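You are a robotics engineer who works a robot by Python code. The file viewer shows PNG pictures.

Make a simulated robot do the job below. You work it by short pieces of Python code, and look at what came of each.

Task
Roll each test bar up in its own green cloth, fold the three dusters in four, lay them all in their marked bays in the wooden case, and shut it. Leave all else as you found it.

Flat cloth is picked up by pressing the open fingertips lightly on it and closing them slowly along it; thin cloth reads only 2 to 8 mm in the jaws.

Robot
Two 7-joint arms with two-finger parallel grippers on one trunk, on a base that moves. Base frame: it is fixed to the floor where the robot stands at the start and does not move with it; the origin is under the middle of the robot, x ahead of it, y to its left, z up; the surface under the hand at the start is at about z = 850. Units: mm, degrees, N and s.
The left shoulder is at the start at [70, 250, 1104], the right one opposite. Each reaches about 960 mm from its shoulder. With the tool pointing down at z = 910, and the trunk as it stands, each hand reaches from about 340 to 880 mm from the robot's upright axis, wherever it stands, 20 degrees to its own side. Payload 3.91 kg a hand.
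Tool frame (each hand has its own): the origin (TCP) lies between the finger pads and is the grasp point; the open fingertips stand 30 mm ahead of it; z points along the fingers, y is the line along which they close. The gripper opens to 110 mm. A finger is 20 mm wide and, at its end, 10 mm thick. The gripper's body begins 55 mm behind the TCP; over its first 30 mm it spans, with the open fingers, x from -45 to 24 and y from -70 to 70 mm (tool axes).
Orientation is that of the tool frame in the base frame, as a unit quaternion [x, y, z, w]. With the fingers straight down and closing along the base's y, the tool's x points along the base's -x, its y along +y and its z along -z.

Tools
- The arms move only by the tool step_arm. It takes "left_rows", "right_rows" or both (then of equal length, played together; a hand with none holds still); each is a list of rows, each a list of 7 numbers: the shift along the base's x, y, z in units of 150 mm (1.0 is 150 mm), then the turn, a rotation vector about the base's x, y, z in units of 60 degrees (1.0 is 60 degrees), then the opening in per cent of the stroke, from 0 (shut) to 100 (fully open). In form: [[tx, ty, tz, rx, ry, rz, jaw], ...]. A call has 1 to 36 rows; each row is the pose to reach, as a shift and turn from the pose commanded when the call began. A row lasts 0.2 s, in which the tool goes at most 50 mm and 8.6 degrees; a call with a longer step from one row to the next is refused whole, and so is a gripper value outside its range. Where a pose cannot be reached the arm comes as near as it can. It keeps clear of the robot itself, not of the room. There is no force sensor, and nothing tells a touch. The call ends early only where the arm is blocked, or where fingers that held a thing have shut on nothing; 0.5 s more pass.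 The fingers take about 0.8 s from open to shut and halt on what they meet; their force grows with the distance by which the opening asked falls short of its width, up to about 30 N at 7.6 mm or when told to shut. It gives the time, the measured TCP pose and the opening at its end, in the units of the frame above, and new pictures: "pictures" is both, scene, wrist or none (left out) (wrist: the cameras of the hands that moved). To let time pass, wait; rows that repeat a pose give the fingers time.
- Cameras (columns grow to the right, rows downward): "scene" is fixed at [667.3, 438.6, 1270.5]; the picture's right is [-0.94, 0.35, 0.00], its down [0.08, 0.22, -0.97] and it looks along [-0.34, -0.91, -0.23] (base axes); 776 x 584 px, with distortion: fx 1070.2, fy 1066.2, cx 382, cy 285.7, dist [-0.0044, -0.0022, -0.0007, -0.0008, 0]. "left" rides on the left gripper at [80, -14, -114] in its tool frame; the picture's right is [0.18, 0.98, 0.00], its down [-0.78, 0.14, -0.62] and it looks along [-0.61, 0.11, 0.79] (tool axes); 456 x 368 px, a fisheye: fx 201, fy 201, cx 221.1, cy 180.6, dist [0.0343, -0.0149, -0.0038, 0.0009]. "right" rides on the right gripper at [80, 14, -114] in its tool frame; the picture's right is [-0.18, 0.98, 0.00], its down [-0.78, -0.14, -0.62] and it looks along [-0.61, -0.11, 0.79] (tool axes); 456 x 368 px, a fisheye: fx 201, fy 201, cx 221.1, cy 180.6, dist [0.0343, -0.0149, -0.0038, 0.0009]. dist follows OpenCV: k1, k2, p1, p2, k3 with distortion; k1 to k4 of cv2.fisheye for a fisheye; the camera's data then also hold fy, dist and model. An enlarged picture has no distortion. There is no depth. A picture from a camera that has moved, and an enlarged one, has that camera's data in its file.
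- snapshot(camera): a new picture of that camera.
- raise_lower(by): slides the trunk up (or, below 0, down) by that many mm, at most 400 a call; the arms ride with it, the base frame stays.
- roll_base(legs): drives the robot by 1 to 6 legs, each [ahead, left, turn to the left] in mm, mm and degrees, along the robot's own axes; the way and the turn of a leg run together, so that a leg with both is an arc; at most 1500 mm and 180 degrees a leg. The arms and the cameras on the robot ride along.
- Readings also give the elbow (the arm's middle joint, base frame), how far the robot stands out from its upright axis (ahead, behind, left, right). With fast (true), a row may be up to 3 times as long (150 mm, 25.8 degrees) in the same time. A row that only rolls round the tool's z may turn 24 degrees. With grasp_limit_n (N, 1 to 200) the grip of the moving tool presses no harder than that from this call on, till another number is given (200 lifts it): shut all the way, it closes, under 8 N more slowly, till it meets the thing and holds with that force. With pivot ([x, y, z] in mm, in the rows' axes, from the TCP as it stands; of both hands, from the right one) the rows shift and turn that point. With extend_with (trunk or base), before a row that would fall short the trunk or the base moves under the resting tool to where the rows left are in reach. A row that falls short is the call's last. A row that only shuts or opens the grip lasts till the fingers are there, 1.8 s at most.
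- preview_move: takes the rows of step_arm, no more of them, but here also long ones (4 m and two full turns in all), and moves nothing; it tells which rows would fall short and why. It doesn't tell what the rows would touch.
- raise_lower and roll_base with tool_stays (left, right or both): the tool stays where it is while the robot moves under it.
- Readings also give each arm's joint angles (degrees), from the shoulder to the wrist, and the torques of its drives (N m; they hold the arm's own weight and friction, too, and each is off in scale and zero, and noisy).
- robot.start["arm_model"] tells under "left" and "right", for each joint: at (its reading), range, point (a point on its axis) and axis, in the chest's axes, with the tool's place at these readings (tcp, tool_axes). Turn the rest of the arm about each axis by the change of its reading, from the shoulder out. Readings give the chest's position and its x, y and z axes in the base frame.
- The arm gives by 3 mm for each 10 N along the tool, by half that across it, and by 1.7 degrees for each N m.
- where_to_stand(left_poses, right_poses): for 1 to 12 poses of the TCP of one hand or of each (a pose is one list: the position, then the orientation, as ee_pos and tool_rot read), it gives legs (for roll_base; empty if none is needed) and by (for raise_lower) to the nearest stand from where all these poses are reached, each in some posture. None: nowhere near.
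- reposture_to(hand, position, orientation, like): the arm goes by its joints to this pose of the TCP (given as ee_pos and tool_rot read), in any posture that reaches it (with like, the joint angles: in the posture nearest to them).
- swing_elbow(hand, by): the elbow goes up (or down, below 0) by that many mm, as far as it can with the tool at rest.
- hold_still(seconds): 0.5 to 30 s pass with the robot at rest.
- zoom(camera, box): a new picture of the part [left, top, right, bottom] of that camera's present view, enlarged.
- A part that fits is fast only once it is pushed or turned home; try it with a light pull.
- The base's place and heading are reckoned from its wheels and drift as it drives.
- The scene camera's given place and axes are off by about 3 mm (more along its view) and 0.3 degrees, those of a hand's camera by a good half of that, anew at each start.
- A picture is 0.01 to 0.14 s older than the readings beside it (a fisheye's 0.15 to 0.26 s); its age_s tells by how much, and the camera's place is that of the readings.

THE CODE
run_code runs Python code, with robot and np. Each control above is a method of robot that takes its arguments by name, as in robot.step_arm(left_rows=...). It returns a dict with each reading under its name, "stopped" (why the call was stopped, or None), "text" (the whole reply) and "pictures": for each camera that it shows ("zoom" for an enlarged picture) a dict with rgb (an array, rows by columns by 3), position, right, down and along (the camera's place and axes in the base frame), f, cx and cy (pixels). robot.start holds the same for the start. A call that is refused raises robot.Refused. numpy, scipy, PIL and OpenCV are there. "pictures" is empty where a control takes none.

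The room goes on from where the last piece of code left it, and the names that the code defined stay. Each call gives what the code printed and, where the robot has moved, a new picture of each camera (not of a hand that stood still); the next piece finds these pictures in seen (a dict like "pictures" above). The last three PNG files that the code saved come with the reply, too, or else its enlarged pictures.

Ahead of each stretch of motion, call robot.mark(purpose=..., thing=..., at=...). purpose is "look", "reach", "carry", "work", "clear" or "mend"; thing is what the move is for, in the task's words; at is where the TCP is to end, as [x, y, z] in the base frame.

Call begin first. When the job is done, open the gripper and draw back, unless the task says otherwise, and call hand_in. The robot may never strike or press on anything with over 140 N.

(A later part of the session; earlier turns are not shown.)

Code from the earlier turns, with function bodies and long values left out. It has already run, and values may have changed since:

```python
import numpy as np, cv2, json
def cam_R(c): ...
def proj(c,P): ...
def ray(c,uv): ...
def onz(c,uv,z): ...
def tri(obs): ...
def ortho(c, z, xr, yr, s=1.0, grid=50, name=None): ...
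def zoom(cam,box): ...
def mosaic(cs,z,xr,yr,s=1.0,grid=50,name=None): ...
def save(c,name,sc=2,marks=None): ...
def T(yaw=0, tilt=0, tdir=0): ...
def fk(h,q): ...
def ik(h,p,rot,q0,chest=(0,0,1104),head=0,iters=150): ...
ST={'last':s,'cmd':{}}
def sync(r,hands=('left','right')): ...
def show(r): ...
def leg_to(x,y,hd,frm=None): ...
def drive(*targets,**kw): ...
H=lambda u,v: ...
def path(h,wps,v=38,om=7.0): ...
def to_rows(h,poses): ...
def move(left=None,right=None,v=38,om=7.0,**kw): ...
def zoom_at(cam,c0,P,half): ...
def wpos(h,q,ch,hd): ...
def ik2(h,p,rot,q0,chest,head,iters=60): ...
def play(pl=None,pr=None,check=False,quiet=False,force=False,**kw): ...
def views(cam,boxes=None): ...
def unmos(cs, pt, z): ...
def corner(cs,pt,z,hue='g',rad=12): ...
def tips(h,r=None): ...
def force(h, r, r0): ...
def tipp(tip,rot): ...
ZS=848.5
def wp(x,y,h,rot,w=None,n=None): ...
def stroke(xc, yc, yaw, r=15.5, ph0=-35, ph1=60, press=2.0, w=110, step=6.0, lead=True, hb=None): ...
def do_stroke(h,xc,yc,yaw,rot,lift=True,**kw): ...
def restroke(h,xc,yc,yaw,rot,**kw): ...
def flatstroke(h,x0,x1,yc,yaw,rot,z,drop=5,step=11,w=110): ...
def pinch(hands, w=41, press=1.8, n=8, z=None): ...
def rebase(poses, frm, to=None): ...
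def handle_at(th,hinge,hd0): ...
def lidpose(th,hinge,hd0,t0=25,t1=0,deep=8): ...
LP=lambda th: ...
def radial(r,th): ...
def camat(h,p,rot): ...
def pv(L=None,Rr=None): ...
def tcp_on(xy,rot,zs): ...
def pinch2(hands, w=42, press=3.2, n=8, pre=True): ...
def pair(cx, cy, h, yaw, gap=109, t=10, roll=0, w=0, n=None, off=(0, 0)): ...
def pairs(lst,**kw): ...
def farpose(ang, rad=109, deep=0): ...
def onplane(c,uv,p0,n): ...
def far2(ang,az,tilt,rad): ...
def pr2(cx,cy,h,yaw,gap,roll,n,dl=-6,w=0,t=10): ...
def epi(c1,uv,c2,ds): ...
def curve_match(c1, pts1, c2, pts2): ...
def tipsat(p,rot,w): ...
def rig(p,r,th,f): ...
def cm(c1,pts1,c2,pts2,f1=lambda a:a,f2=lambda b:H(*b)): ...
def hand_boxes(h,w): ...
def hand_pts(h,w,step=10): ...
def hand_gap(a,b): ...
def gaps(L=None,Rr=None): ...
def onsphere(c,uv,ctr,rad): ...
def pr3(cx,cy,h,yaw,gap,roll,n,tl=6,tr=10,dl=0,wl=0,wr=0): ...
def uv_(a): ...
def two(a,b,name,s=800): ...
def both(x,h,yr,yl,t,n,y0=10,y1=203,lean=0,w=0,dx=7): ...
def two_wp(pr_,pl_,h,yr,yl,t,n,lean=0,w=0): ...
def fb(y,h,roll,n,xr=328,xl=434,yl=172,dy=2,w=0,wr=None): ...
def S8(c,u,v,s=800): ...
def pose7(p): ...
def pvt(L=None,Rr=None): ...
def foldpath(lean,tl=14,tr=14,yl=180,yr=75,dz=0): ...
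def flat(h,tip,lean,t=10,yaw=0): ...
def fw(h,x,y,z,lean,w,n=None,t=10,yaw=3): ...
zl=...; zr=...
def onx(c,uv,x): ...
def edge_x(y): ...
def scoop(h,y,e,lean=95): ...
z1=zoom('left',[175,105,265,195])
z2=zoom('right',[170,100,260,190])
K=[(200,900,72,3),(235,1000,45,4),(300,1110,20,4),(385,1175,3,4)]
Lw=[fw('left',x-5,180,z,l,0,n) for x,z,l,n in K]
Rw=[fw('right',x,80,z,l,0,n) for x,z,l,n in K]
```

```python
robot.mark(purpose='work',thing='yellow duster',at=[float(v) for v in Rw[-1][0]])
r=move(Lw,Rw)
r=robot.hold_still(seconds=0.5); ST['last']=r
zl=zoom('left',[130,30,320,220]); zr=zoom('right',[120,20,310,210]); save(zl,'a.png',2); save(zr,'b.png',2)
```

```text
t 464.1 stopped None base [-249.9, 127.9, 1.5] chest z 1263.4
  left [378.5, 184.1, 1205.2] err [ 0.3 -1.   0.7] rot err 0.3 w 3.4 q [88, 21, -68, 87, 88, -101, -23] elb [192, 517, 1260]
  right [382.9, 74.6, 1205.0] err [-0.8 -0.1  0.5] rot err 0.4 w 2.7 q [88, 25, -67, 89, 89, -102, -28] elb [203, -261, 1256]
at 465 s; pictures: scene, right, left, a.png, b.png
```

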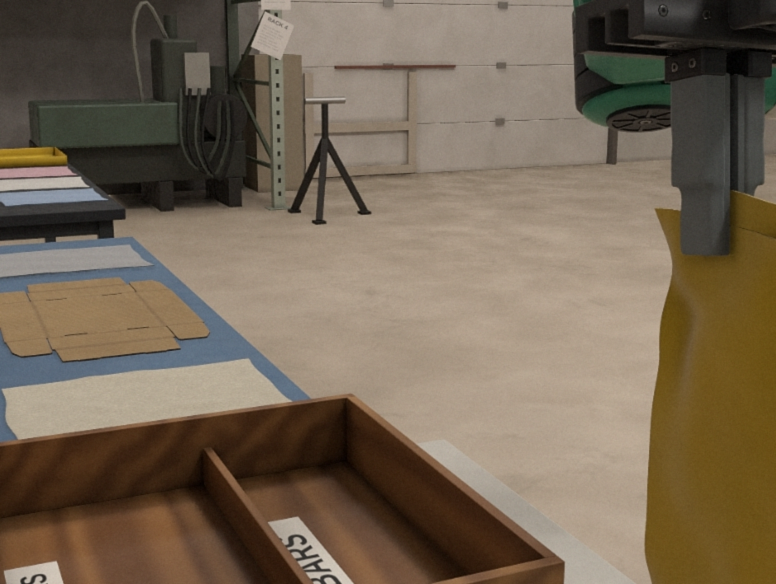

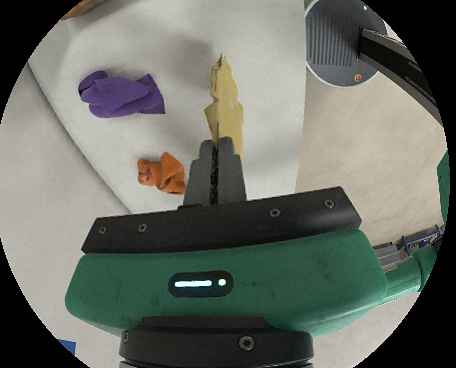

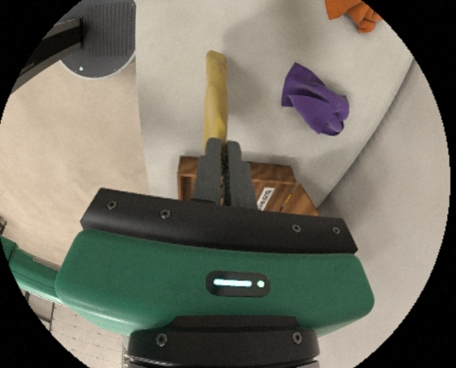

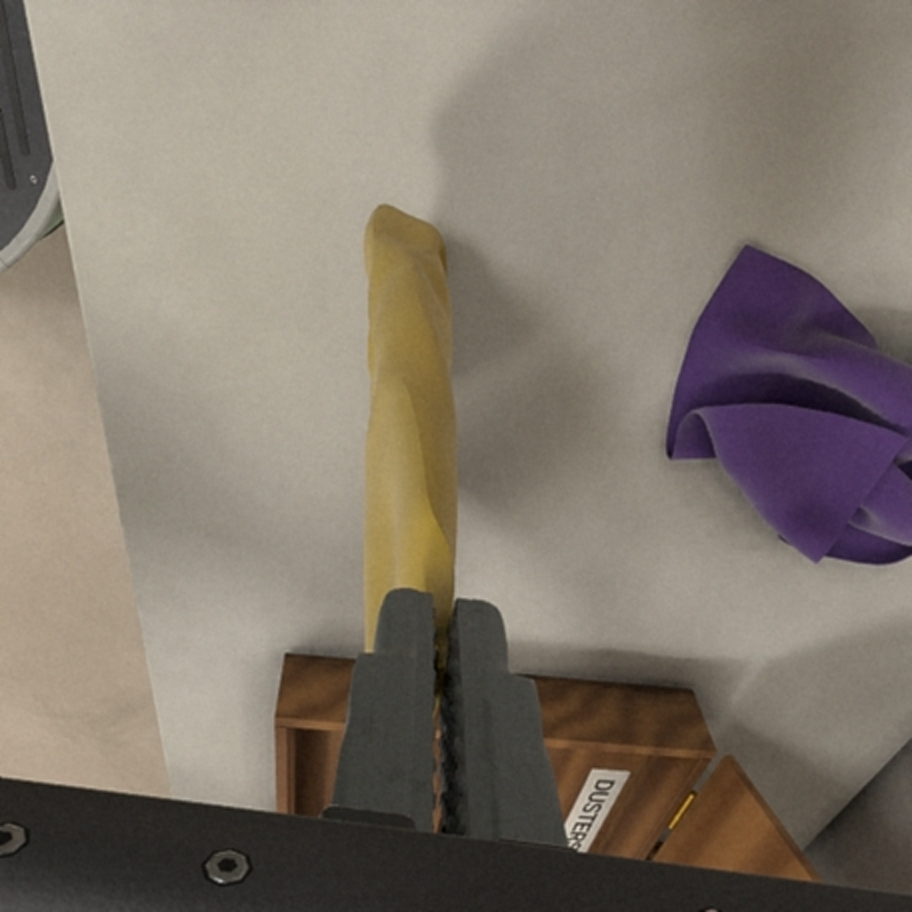

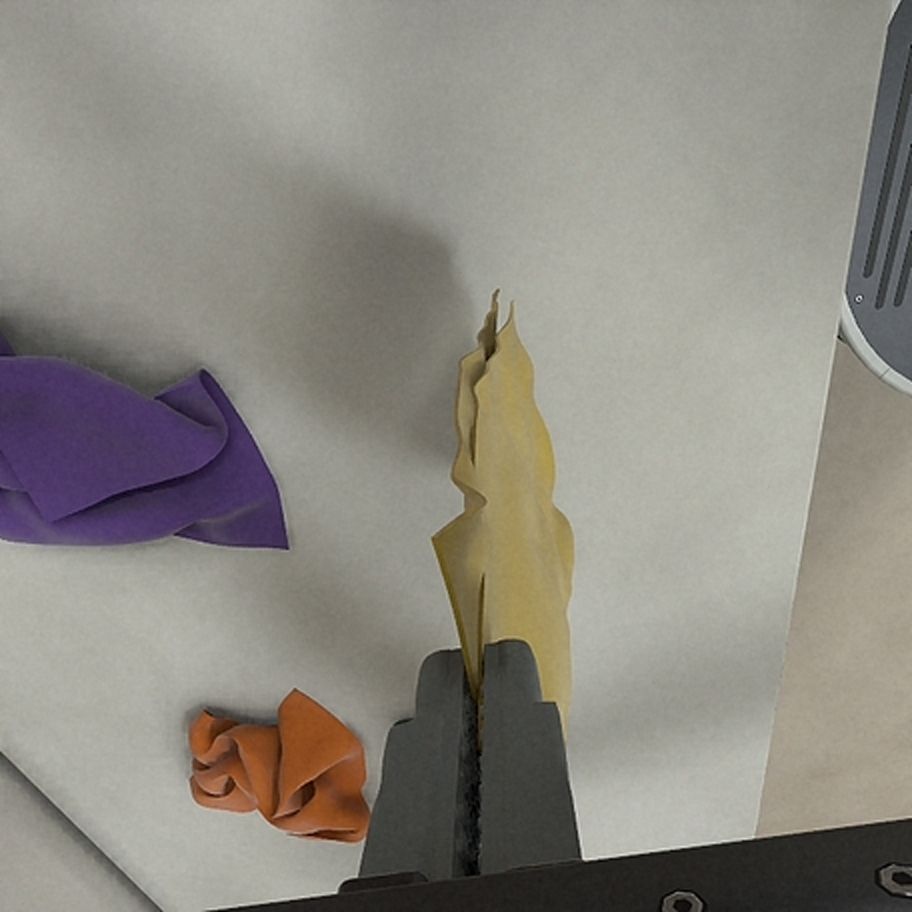

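```python
def fp(x,y,h,lean,n,gap=100,w=0,dxl=-3,yaw=2): return fw('left',x+dxl,y+gap/2,ZS+h,lean,w,n,yaw=yaw),fw('right',x,y-gap/2,ZS+h,lean,w,n,yaw=yaw)
ps=[fp(440,50,305,0,4),fp(415,38,272,5,3),fp(352,32,222,14,3),fp(285,30,165,18,3),fp(236,30,112,12,4)]
ps2=[fp(275,30,142,-5,3),fp(345,30,115,-18,4),fp(398,30,24,-25,5),fp(440,30,50,-20,3)]
Lw=[p[0] for p in ps]; Rw=[p[1] for p in ps]
print(min(gaps(Lw,Rw)),pvt(Lw+[p[0] for p in ps2],Rw+[p[1] for p in ps2]))
```

```text
37 OK
at 467 s; pictures: scene
```

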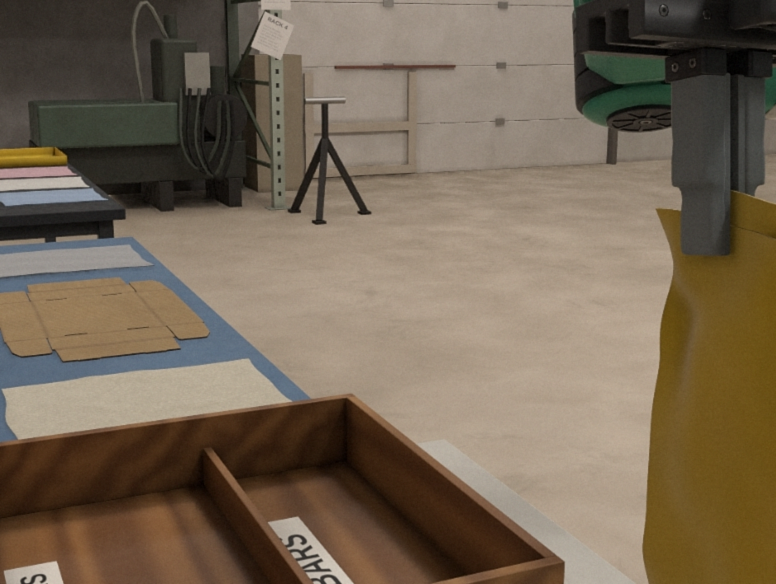

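```python
robot.mark(purpose='work',thing='yellow duster',at=[float(v) for v in Rw[-1][0]])
r=move(Lw,Rw)
VL=views('left',[[0,0,456,200],[220,40,400,220]]); VR=views('right',[[0,0,456,200],[50,40,230,220]])
a=mosaic(VL,851,(190,500),(-100,160),2.8,20,'a.png'); b=mosaic(VR,851,(190,500),(-100,160),2.8,20,'b.png')
```

```text
t 471.3 stopped None base [-249.9, 127.9, 1.5] chest z 1263.3
  left [227.4, 83.4, 990.8] err [ 0.7 -1.6  1.4] rot err 0.2 w 3.4 q [72, 16, -85, 112, 60, -87, 3] elb [182, 485, 1141]
  right [229.5, -26.3, 989.7] err [-0.5 -0.9  0.3] rot err 0.2 w 2.7 q [63, 52, -75, 128, 64, -82, -18] elb [74, -412, 1148]
at 471 s; pictures: scene, right, left, a.png, b.png
```

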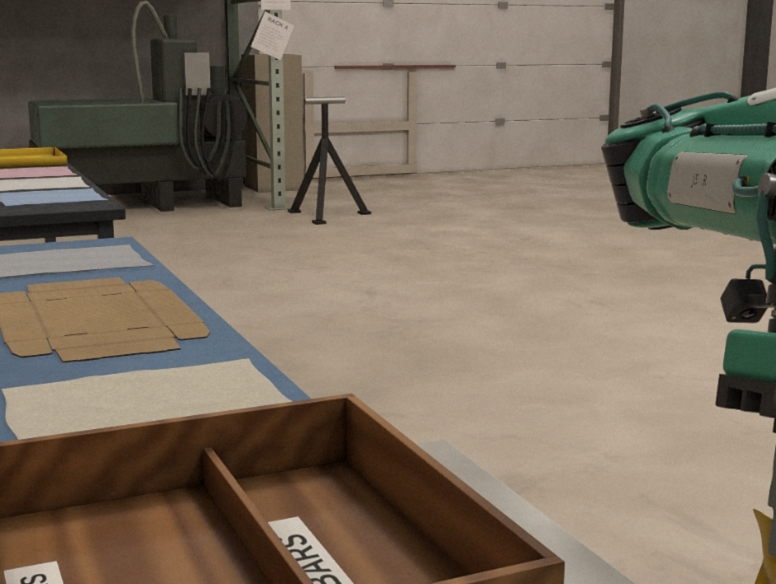

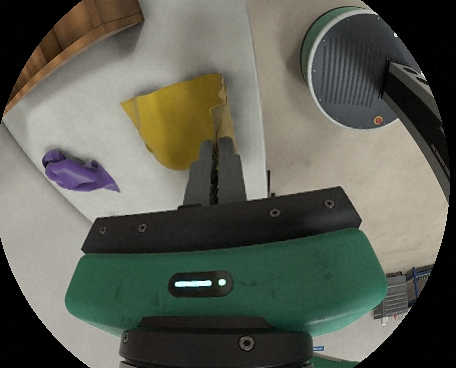

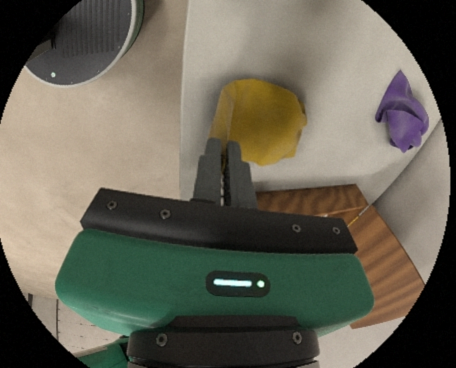

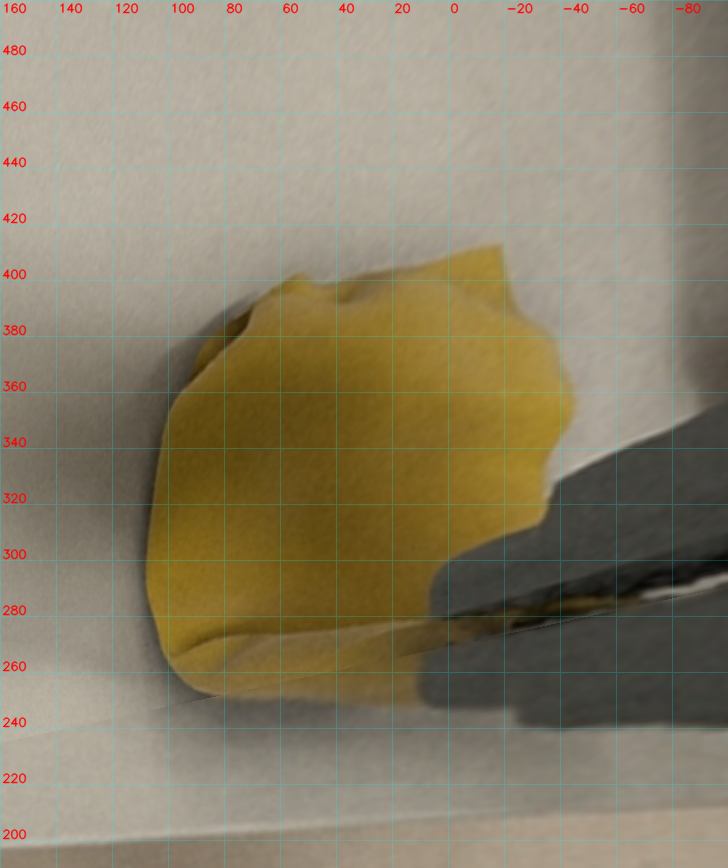

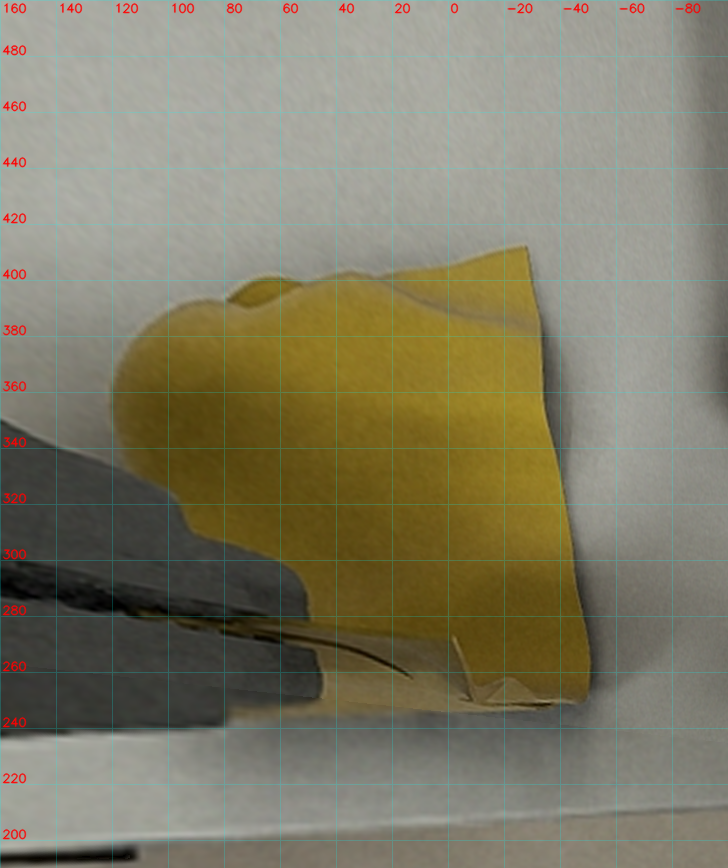

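```python
z1=zoom('left',[250,70,330,170]); z2=zoom('right',[110,85,190,185]); two(z1,z2,'a.png',700)
```

```text
at 471 s; pictures: a.png
```

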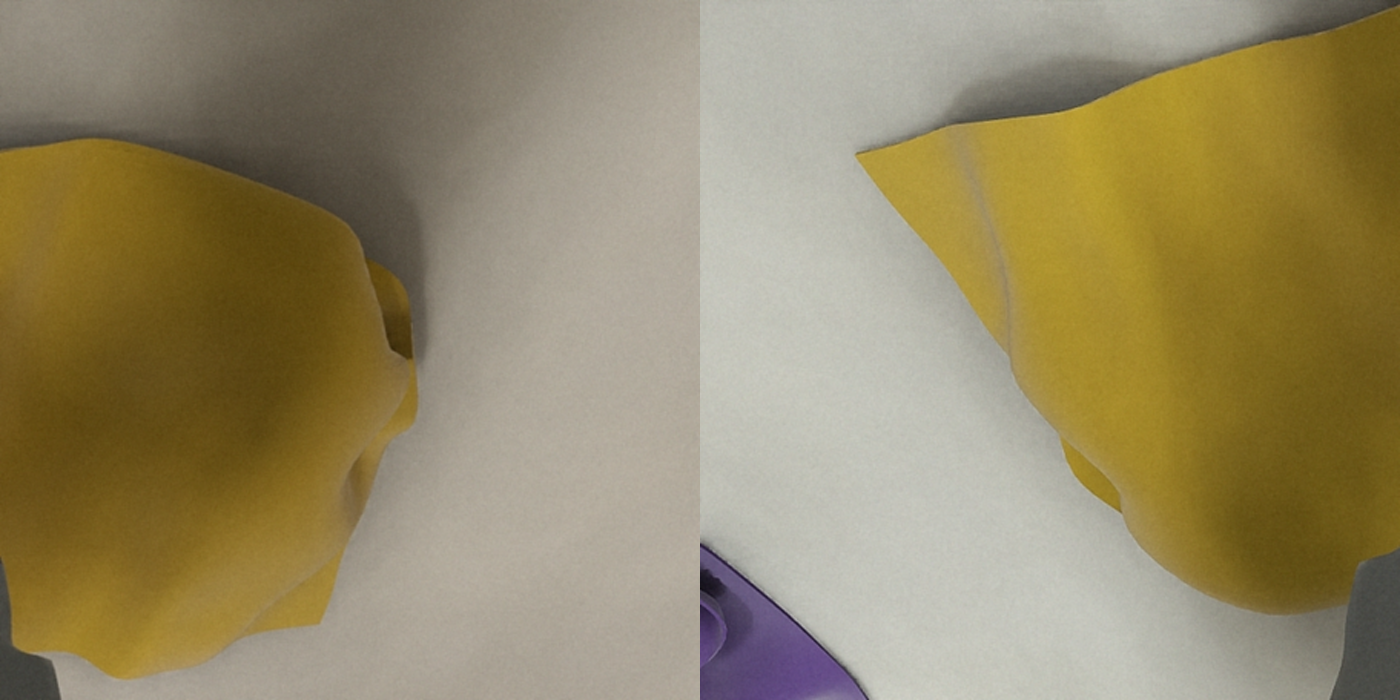

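```python
ps=[fp(258,32,138,0,3,dxl=-6,yaw=4),fp(318,40,118,-16,4,dxl=-10,yaw=6),fp(366,48,62,-26,4,dxl=-13,yaw=8)]
Lw=[p[0] for p in ps]; Rw=[p[1] for p in ps]
robot.mark(purpose='work',thing='yellow duster',at=[395.,0.,900.])
r=move(Lw,Rw)
VL=views('left',[[0,0,456,200],[130,40,330,220]]); VR=views('right',[[0,0,456,200],[130,40,330,220]])
a=mosaic(VL,851,(190,500),(-100,160),2.8,20,'a.png'); b=mosaic(VR,851,(190,500),(-100,160),2.8,20,'b.png'); two(VL[2],VR[2],'c.png')
```

```text
t 474.2 stopped None base [-249.9, 127.9, 1.5] chest z 1264.2
  left [364.8, 104.2, 939.0] err [-0.3 -0.8  1.9] rot err 0.4 w 3.4 q [68, 7, -76, 62, 93, -94, -28] elb [187, 422, 1122]
  right [378.8, -5.1, 937.9] err [-0.8  0.3  0.8] rot err 0.1 w 2.7 q [69, 26, -77, 70, 94, -101, -51] elb [178, -266, 1137]
at 474 s; pictures: scene, right, left, a.png, b.png, c.png
```

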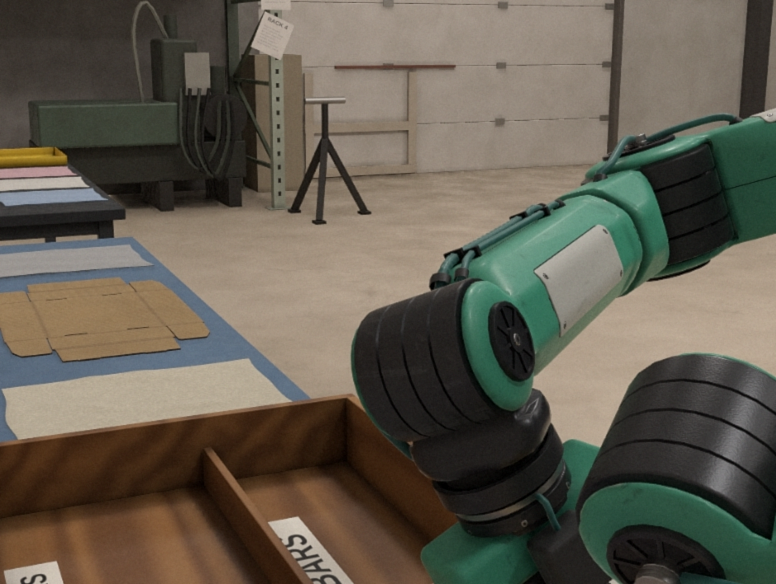

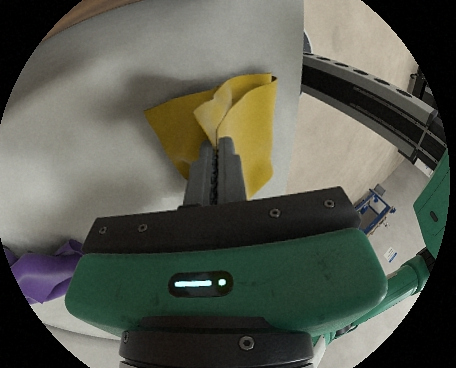

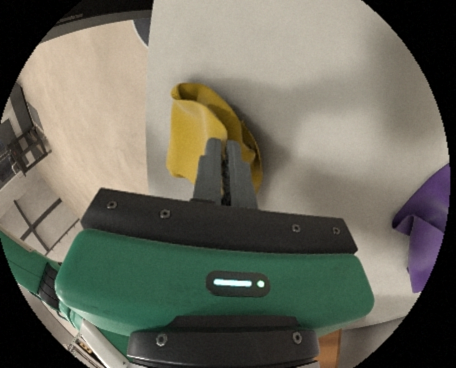

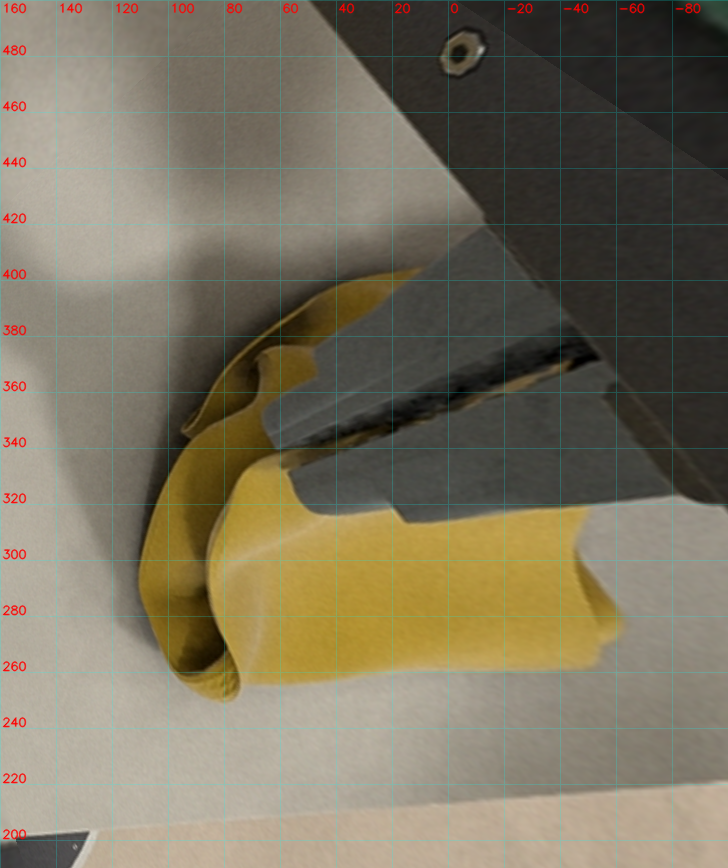

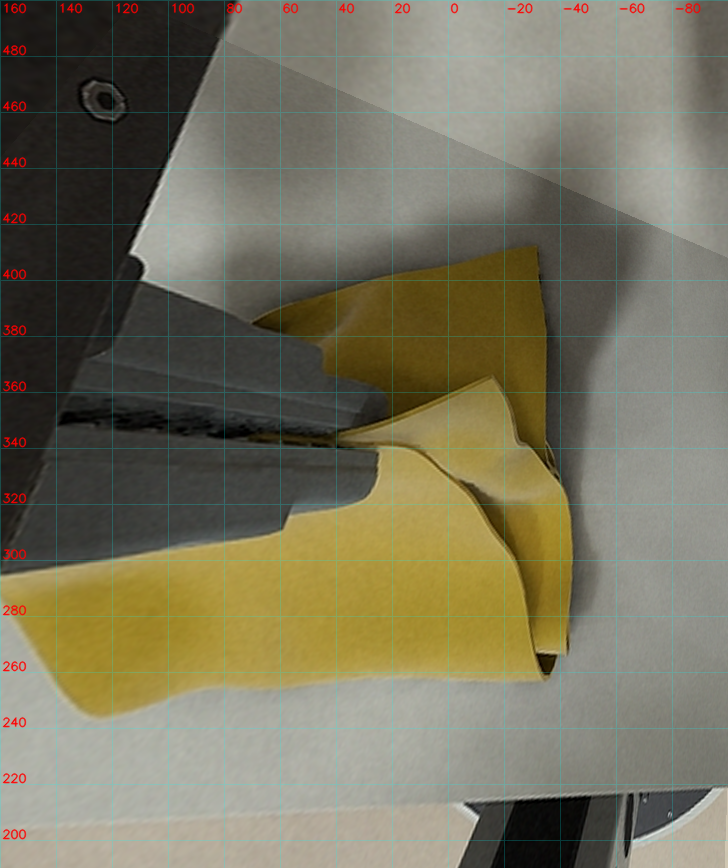

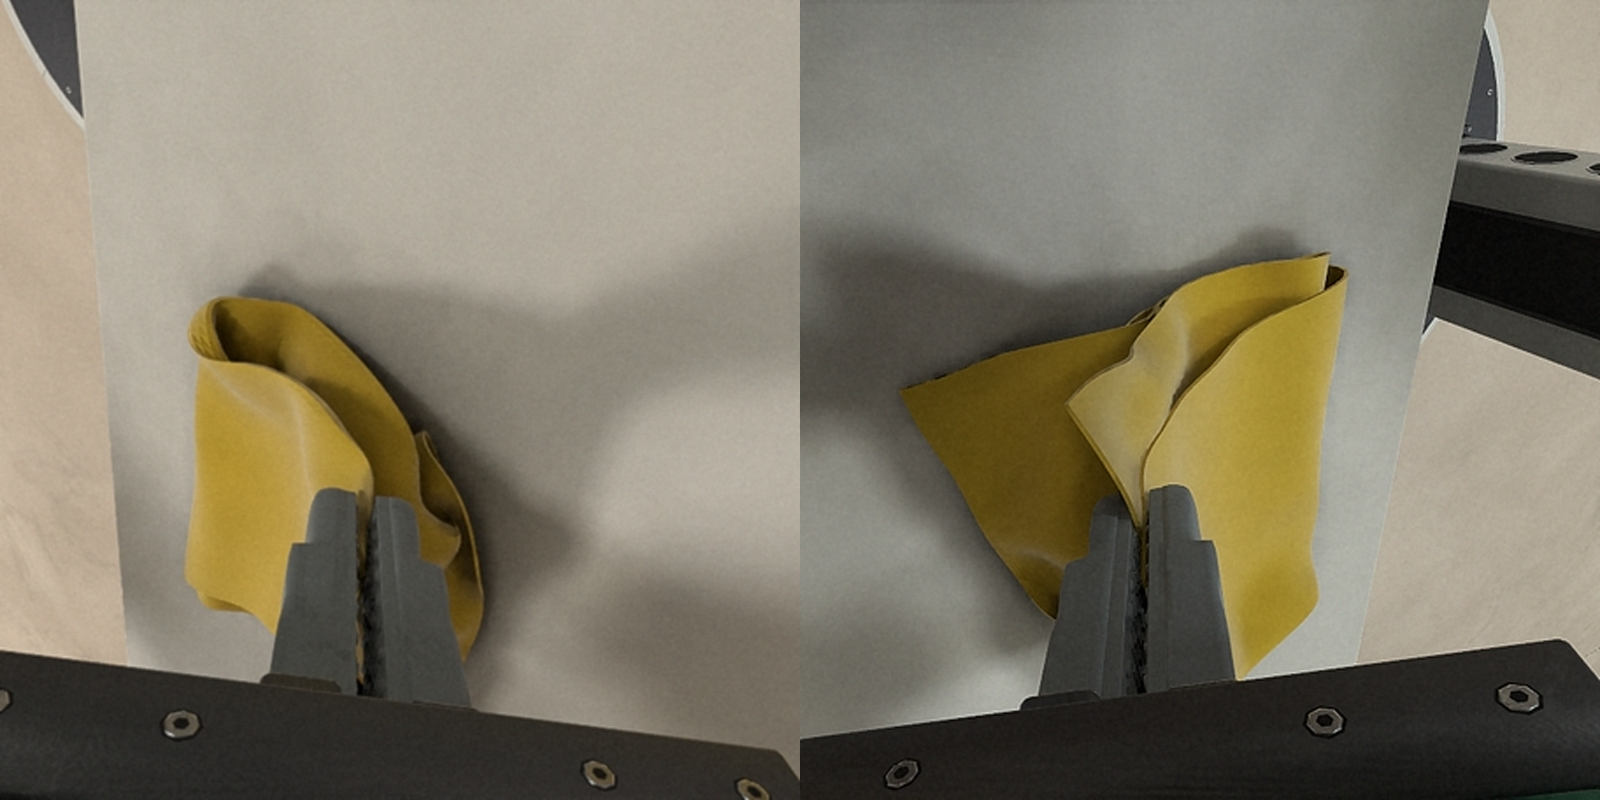

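```python
def fq(x,y,h,lean,n,dh=10,**k):
    a,b=fp(x,y,h,lean,n,**k); return (a[0]+[0,0,dh],)+a[1:],b
ps=[fq(384,50,24,-30,3,dxl=-13,yaw=8),fq(388,50,26,-30,3,dxl=-13,yaw=8,w=24),fq(420,54,42,-24,3,dxl=-13,yaw=8,w=30),fq(410,56,140,-5,4,dxl=-13,yaw=6,w=44,gap=150,dh=0)]
Lw=[p[0] for p in ps]; Rw=[p[1] for p in ps]
robot.mark(purpose='clear',thing='yellow duster',at=[float(v) for v in Rw[-1][0]])
r=move(Lw,Rw)
VL=views('left',[[0,0,456,200],[90,40,290,220]]); VR=views('right',[[0,0,456,200],[170,40,370,220]])
a=mosaic(VL,858,(190,500),(-100,160),2.8,20,'a.png'); b=mosaic(VR,858,(190,500),(-100,160),2.8,20,'b.png'); two(VL[2],VR[2],'c.png')
```

```text
t 477.4 stopped None base [-249.9, 127.9, 1.5] chest z 1264.3
  left [399.9, 135.9, 1018.8] err [ 0.9 -0.6  0.9] rot err 0.4 w 43.5 q [76, 14, -77, 76, 83, -89, -25] elb [195, 472, 1176]
  right [413.2, -24.7, 1018.3] err [ 0.1 -0.8  0.4] rot err 0.2 w 44.1 q [74, 34, -74, 83, 87, -92, -47] elb [165, -316, 1177]
at 477 s; pictures: scene, right, left, a.png, b.png, c.png
```

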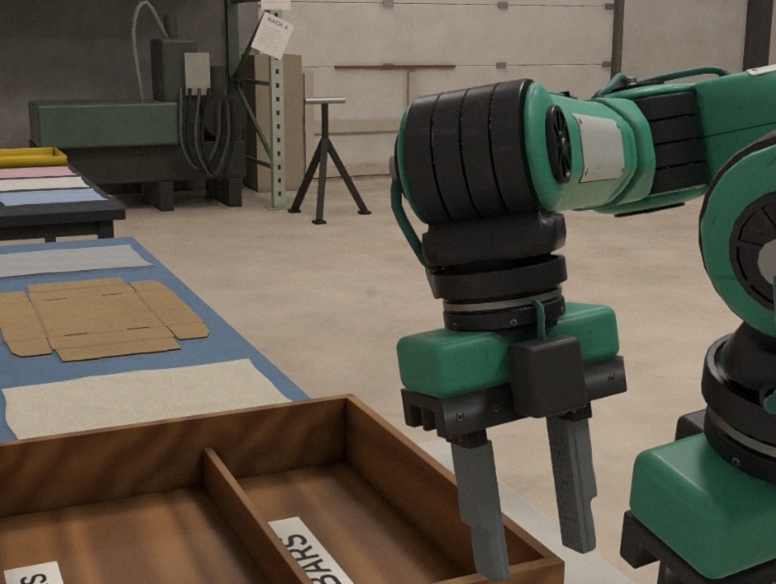

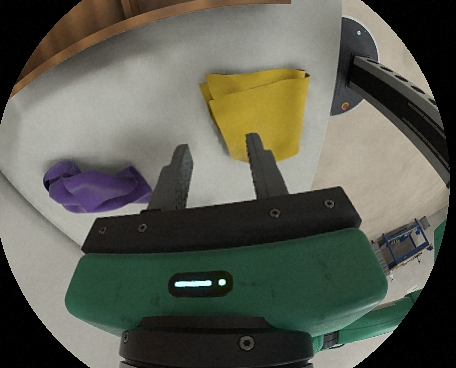

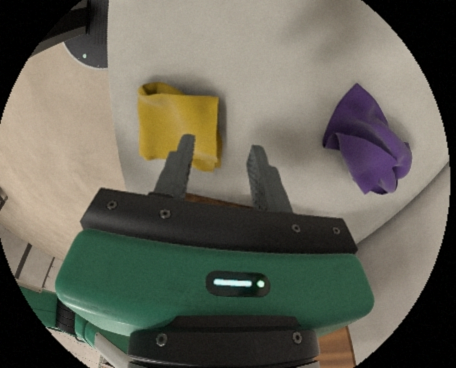

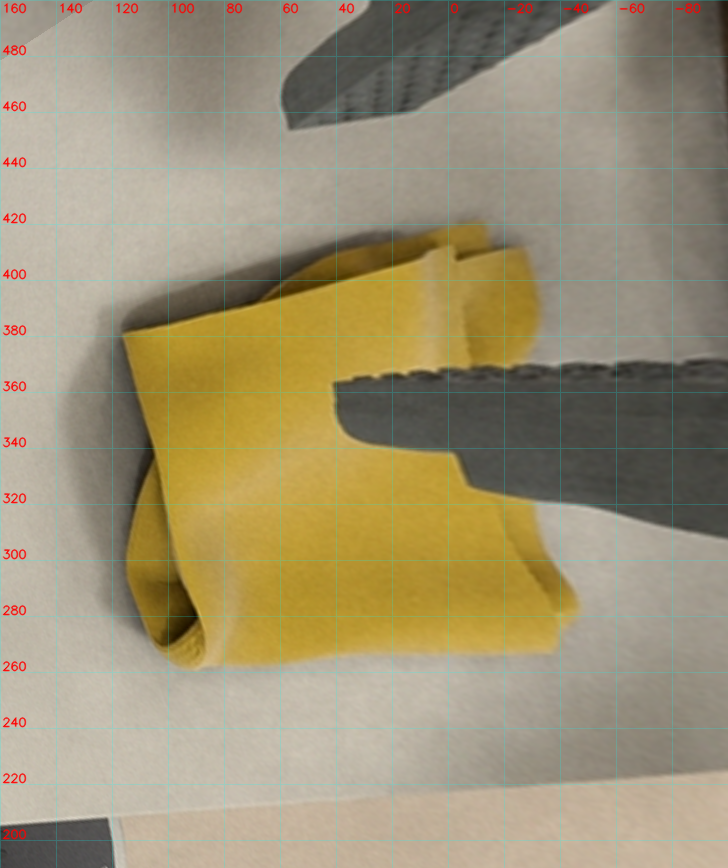

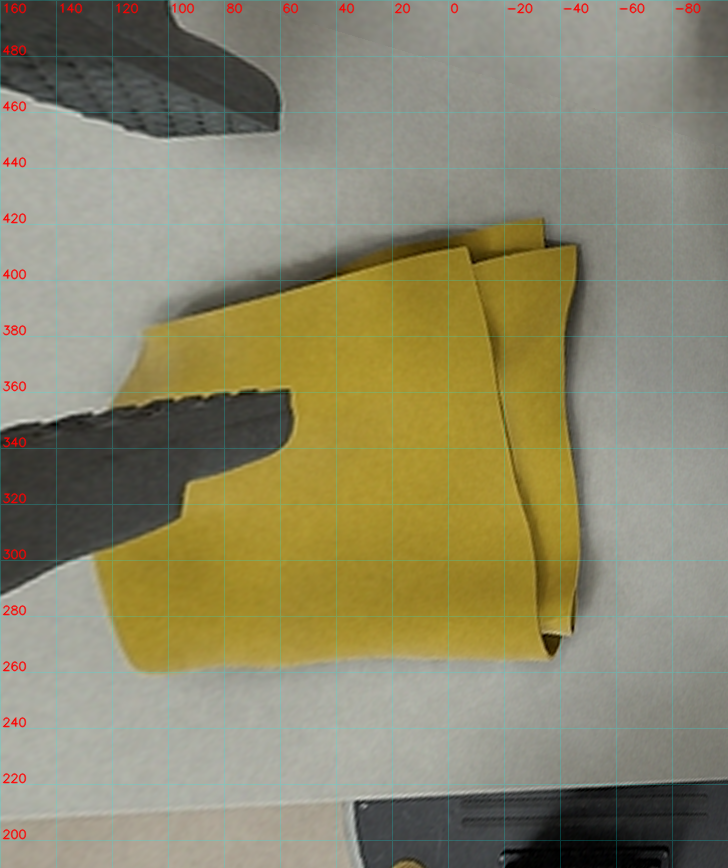

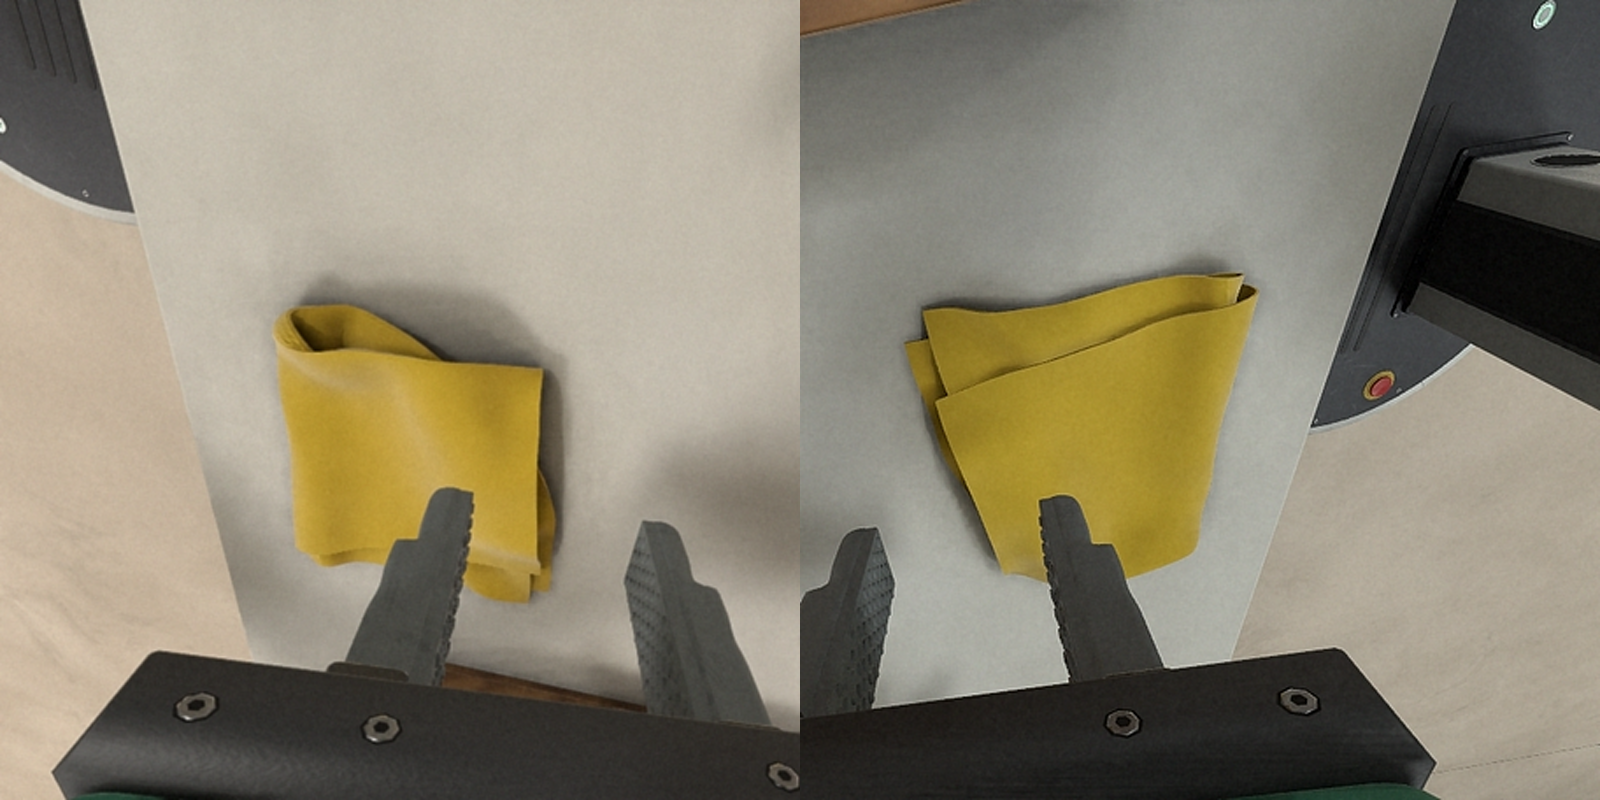

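```python
robot.mark(purpose='reach',thing='purple duster',at=[580.,190.,880.])
r=drive((-45,130,1.5))
VL=views('left',[[0,0,456,200],[170,40,320,190]]); VR=views('right',[[0,0,456,200],[130,90,290,220]])
mosaic(VL,850,(500,820),(0,280),2.8,20,'a.png'); save(VL[2],'b.png',2); save(VR[2],'c.png',2)
```

```text
t 479.4 stopped None base [-41.4, 136.3, 1.5] chest z 1264.2
  left [604.1, 138.7, 1020.3] err [0. 0. 0.] rot err 0.0 w 43.5 q [76, 14, -77, 76, 83, -89, -25] elb [401, 476, 1176]
  right [617.4, -21.5, 1020.2] err [0. 0. 0.] rot err 0.0 w 44.1 q [74, 34, -74, 83, 87, -92, -47] elb [372, -314, 1178]
at 479 s; pictures: scene, right, left, a.png, b.png, c.png
```

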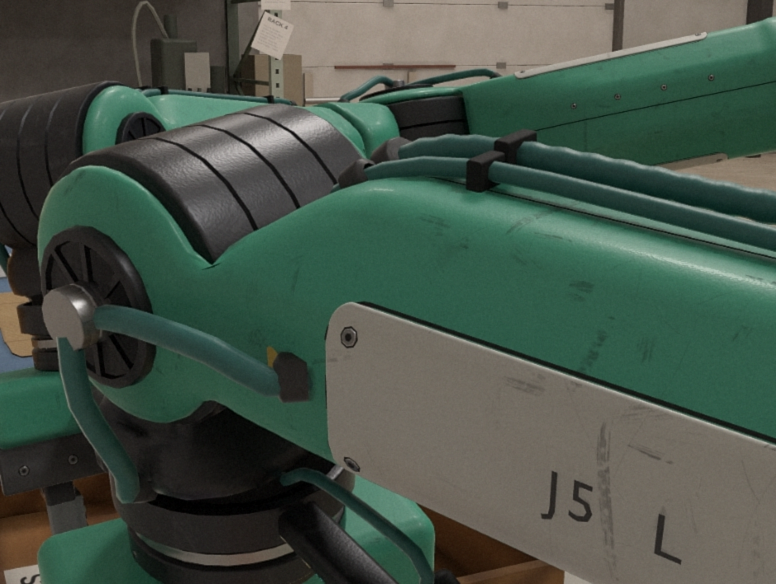

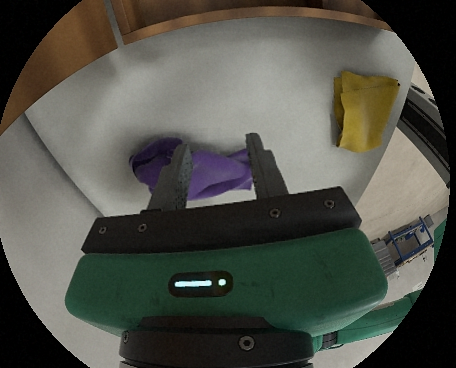

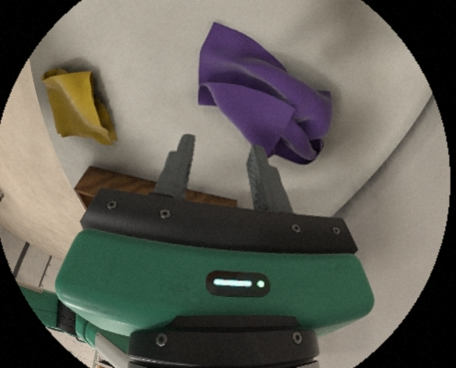

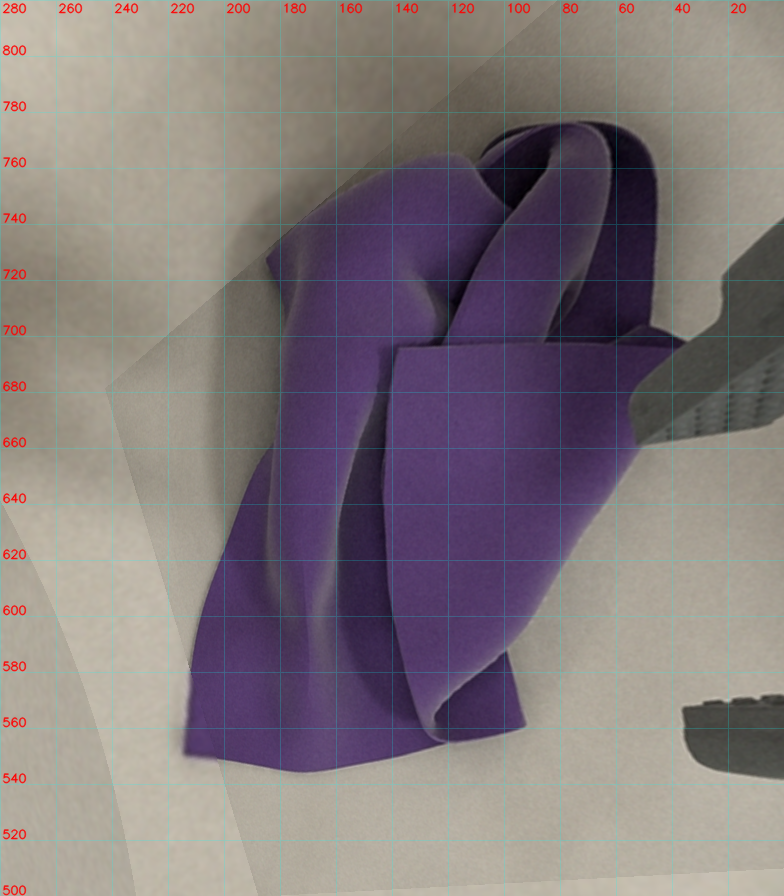

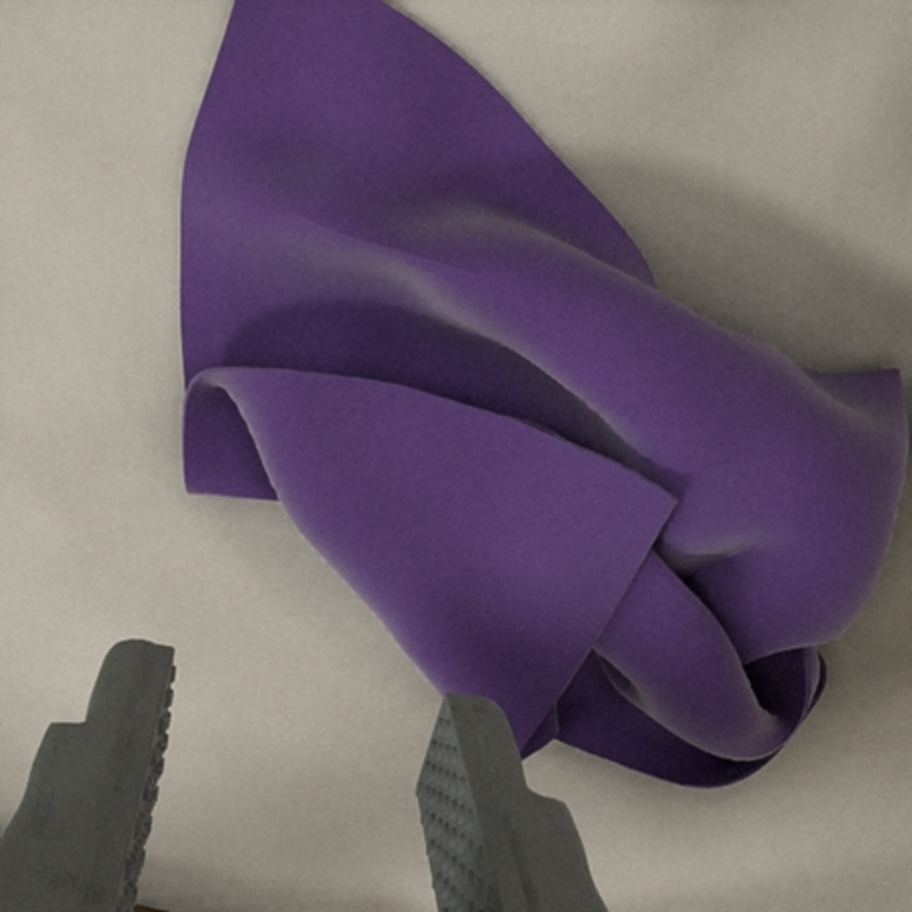

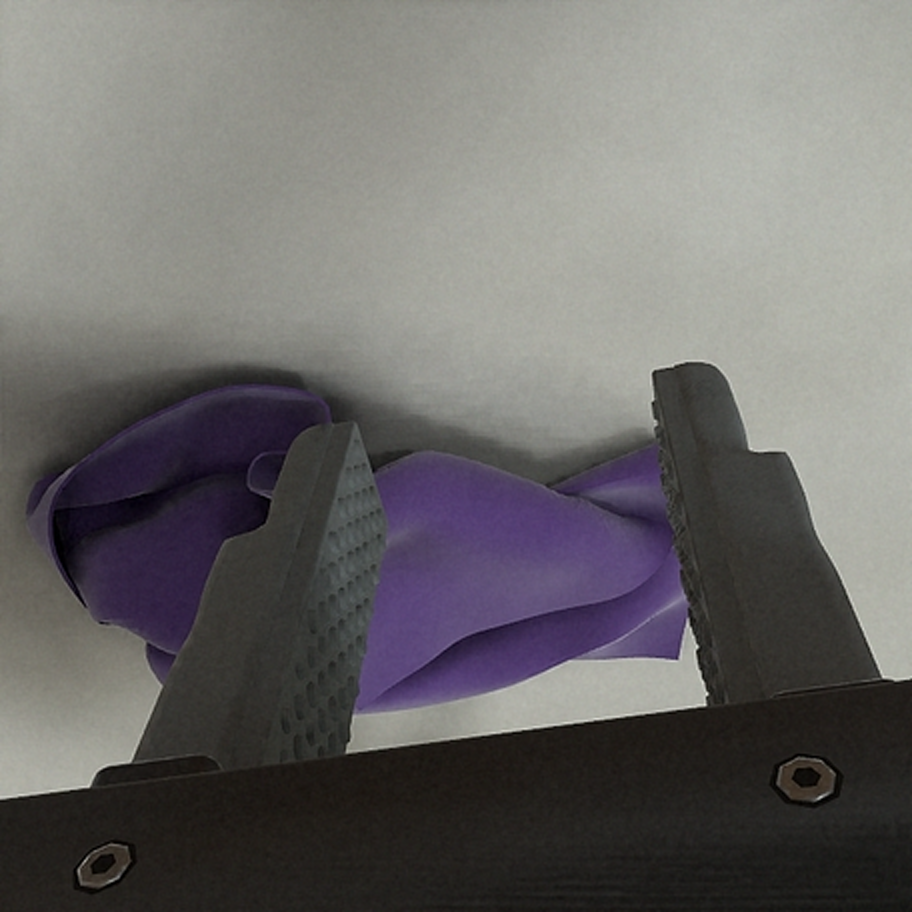

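```python
zB0=VL[2]
rB=T(180,48,270)
Lw=[wp(665,215,125,T(235,22,270),44,6),wp(664,200,105,rB,44,7)]
Rw=[wp(560,80,135,T(65,8,60),42,6),wp(540,180,110,T(40,8,40),42,7)]
print(gaps(Lw,Rw))
robot.mark(purpose='reach',thing='purple duster',at=[660.,156.,910.])
r=move(Lw,Rw)
zl=zoom('left',[160,70,320,230]); zr=zoom('right',[110,70,290,230]); save(zl,'a.png',2); save(zr,'b.png',2)
```

```text
[86, 87, 92, 99, 106, 110, 105, 95, 85, 76, 69, 65, 64, 67, 70, 69]
t 483.6 stopped None base [-41.2, 136.3, 1.5] chest z 1263.3
  left [666.0, 222.3, 971.9] err [ 2.   0.  -1.7] rot err 0.2 w 43.5 q [60, 25, -59, 68, 100, -69, -154] elb [341, 549, 1086]
  right [538.8, 176.8, 986.5] err [ 2.  -0.5 -1.7] rot err 0.2 w 41.0 q [70, 16, -77, 94, 66, -91, 36] elb [406, -193, 1134]
at 484 s; pictures: scene, right, left, a.png, b.png
```

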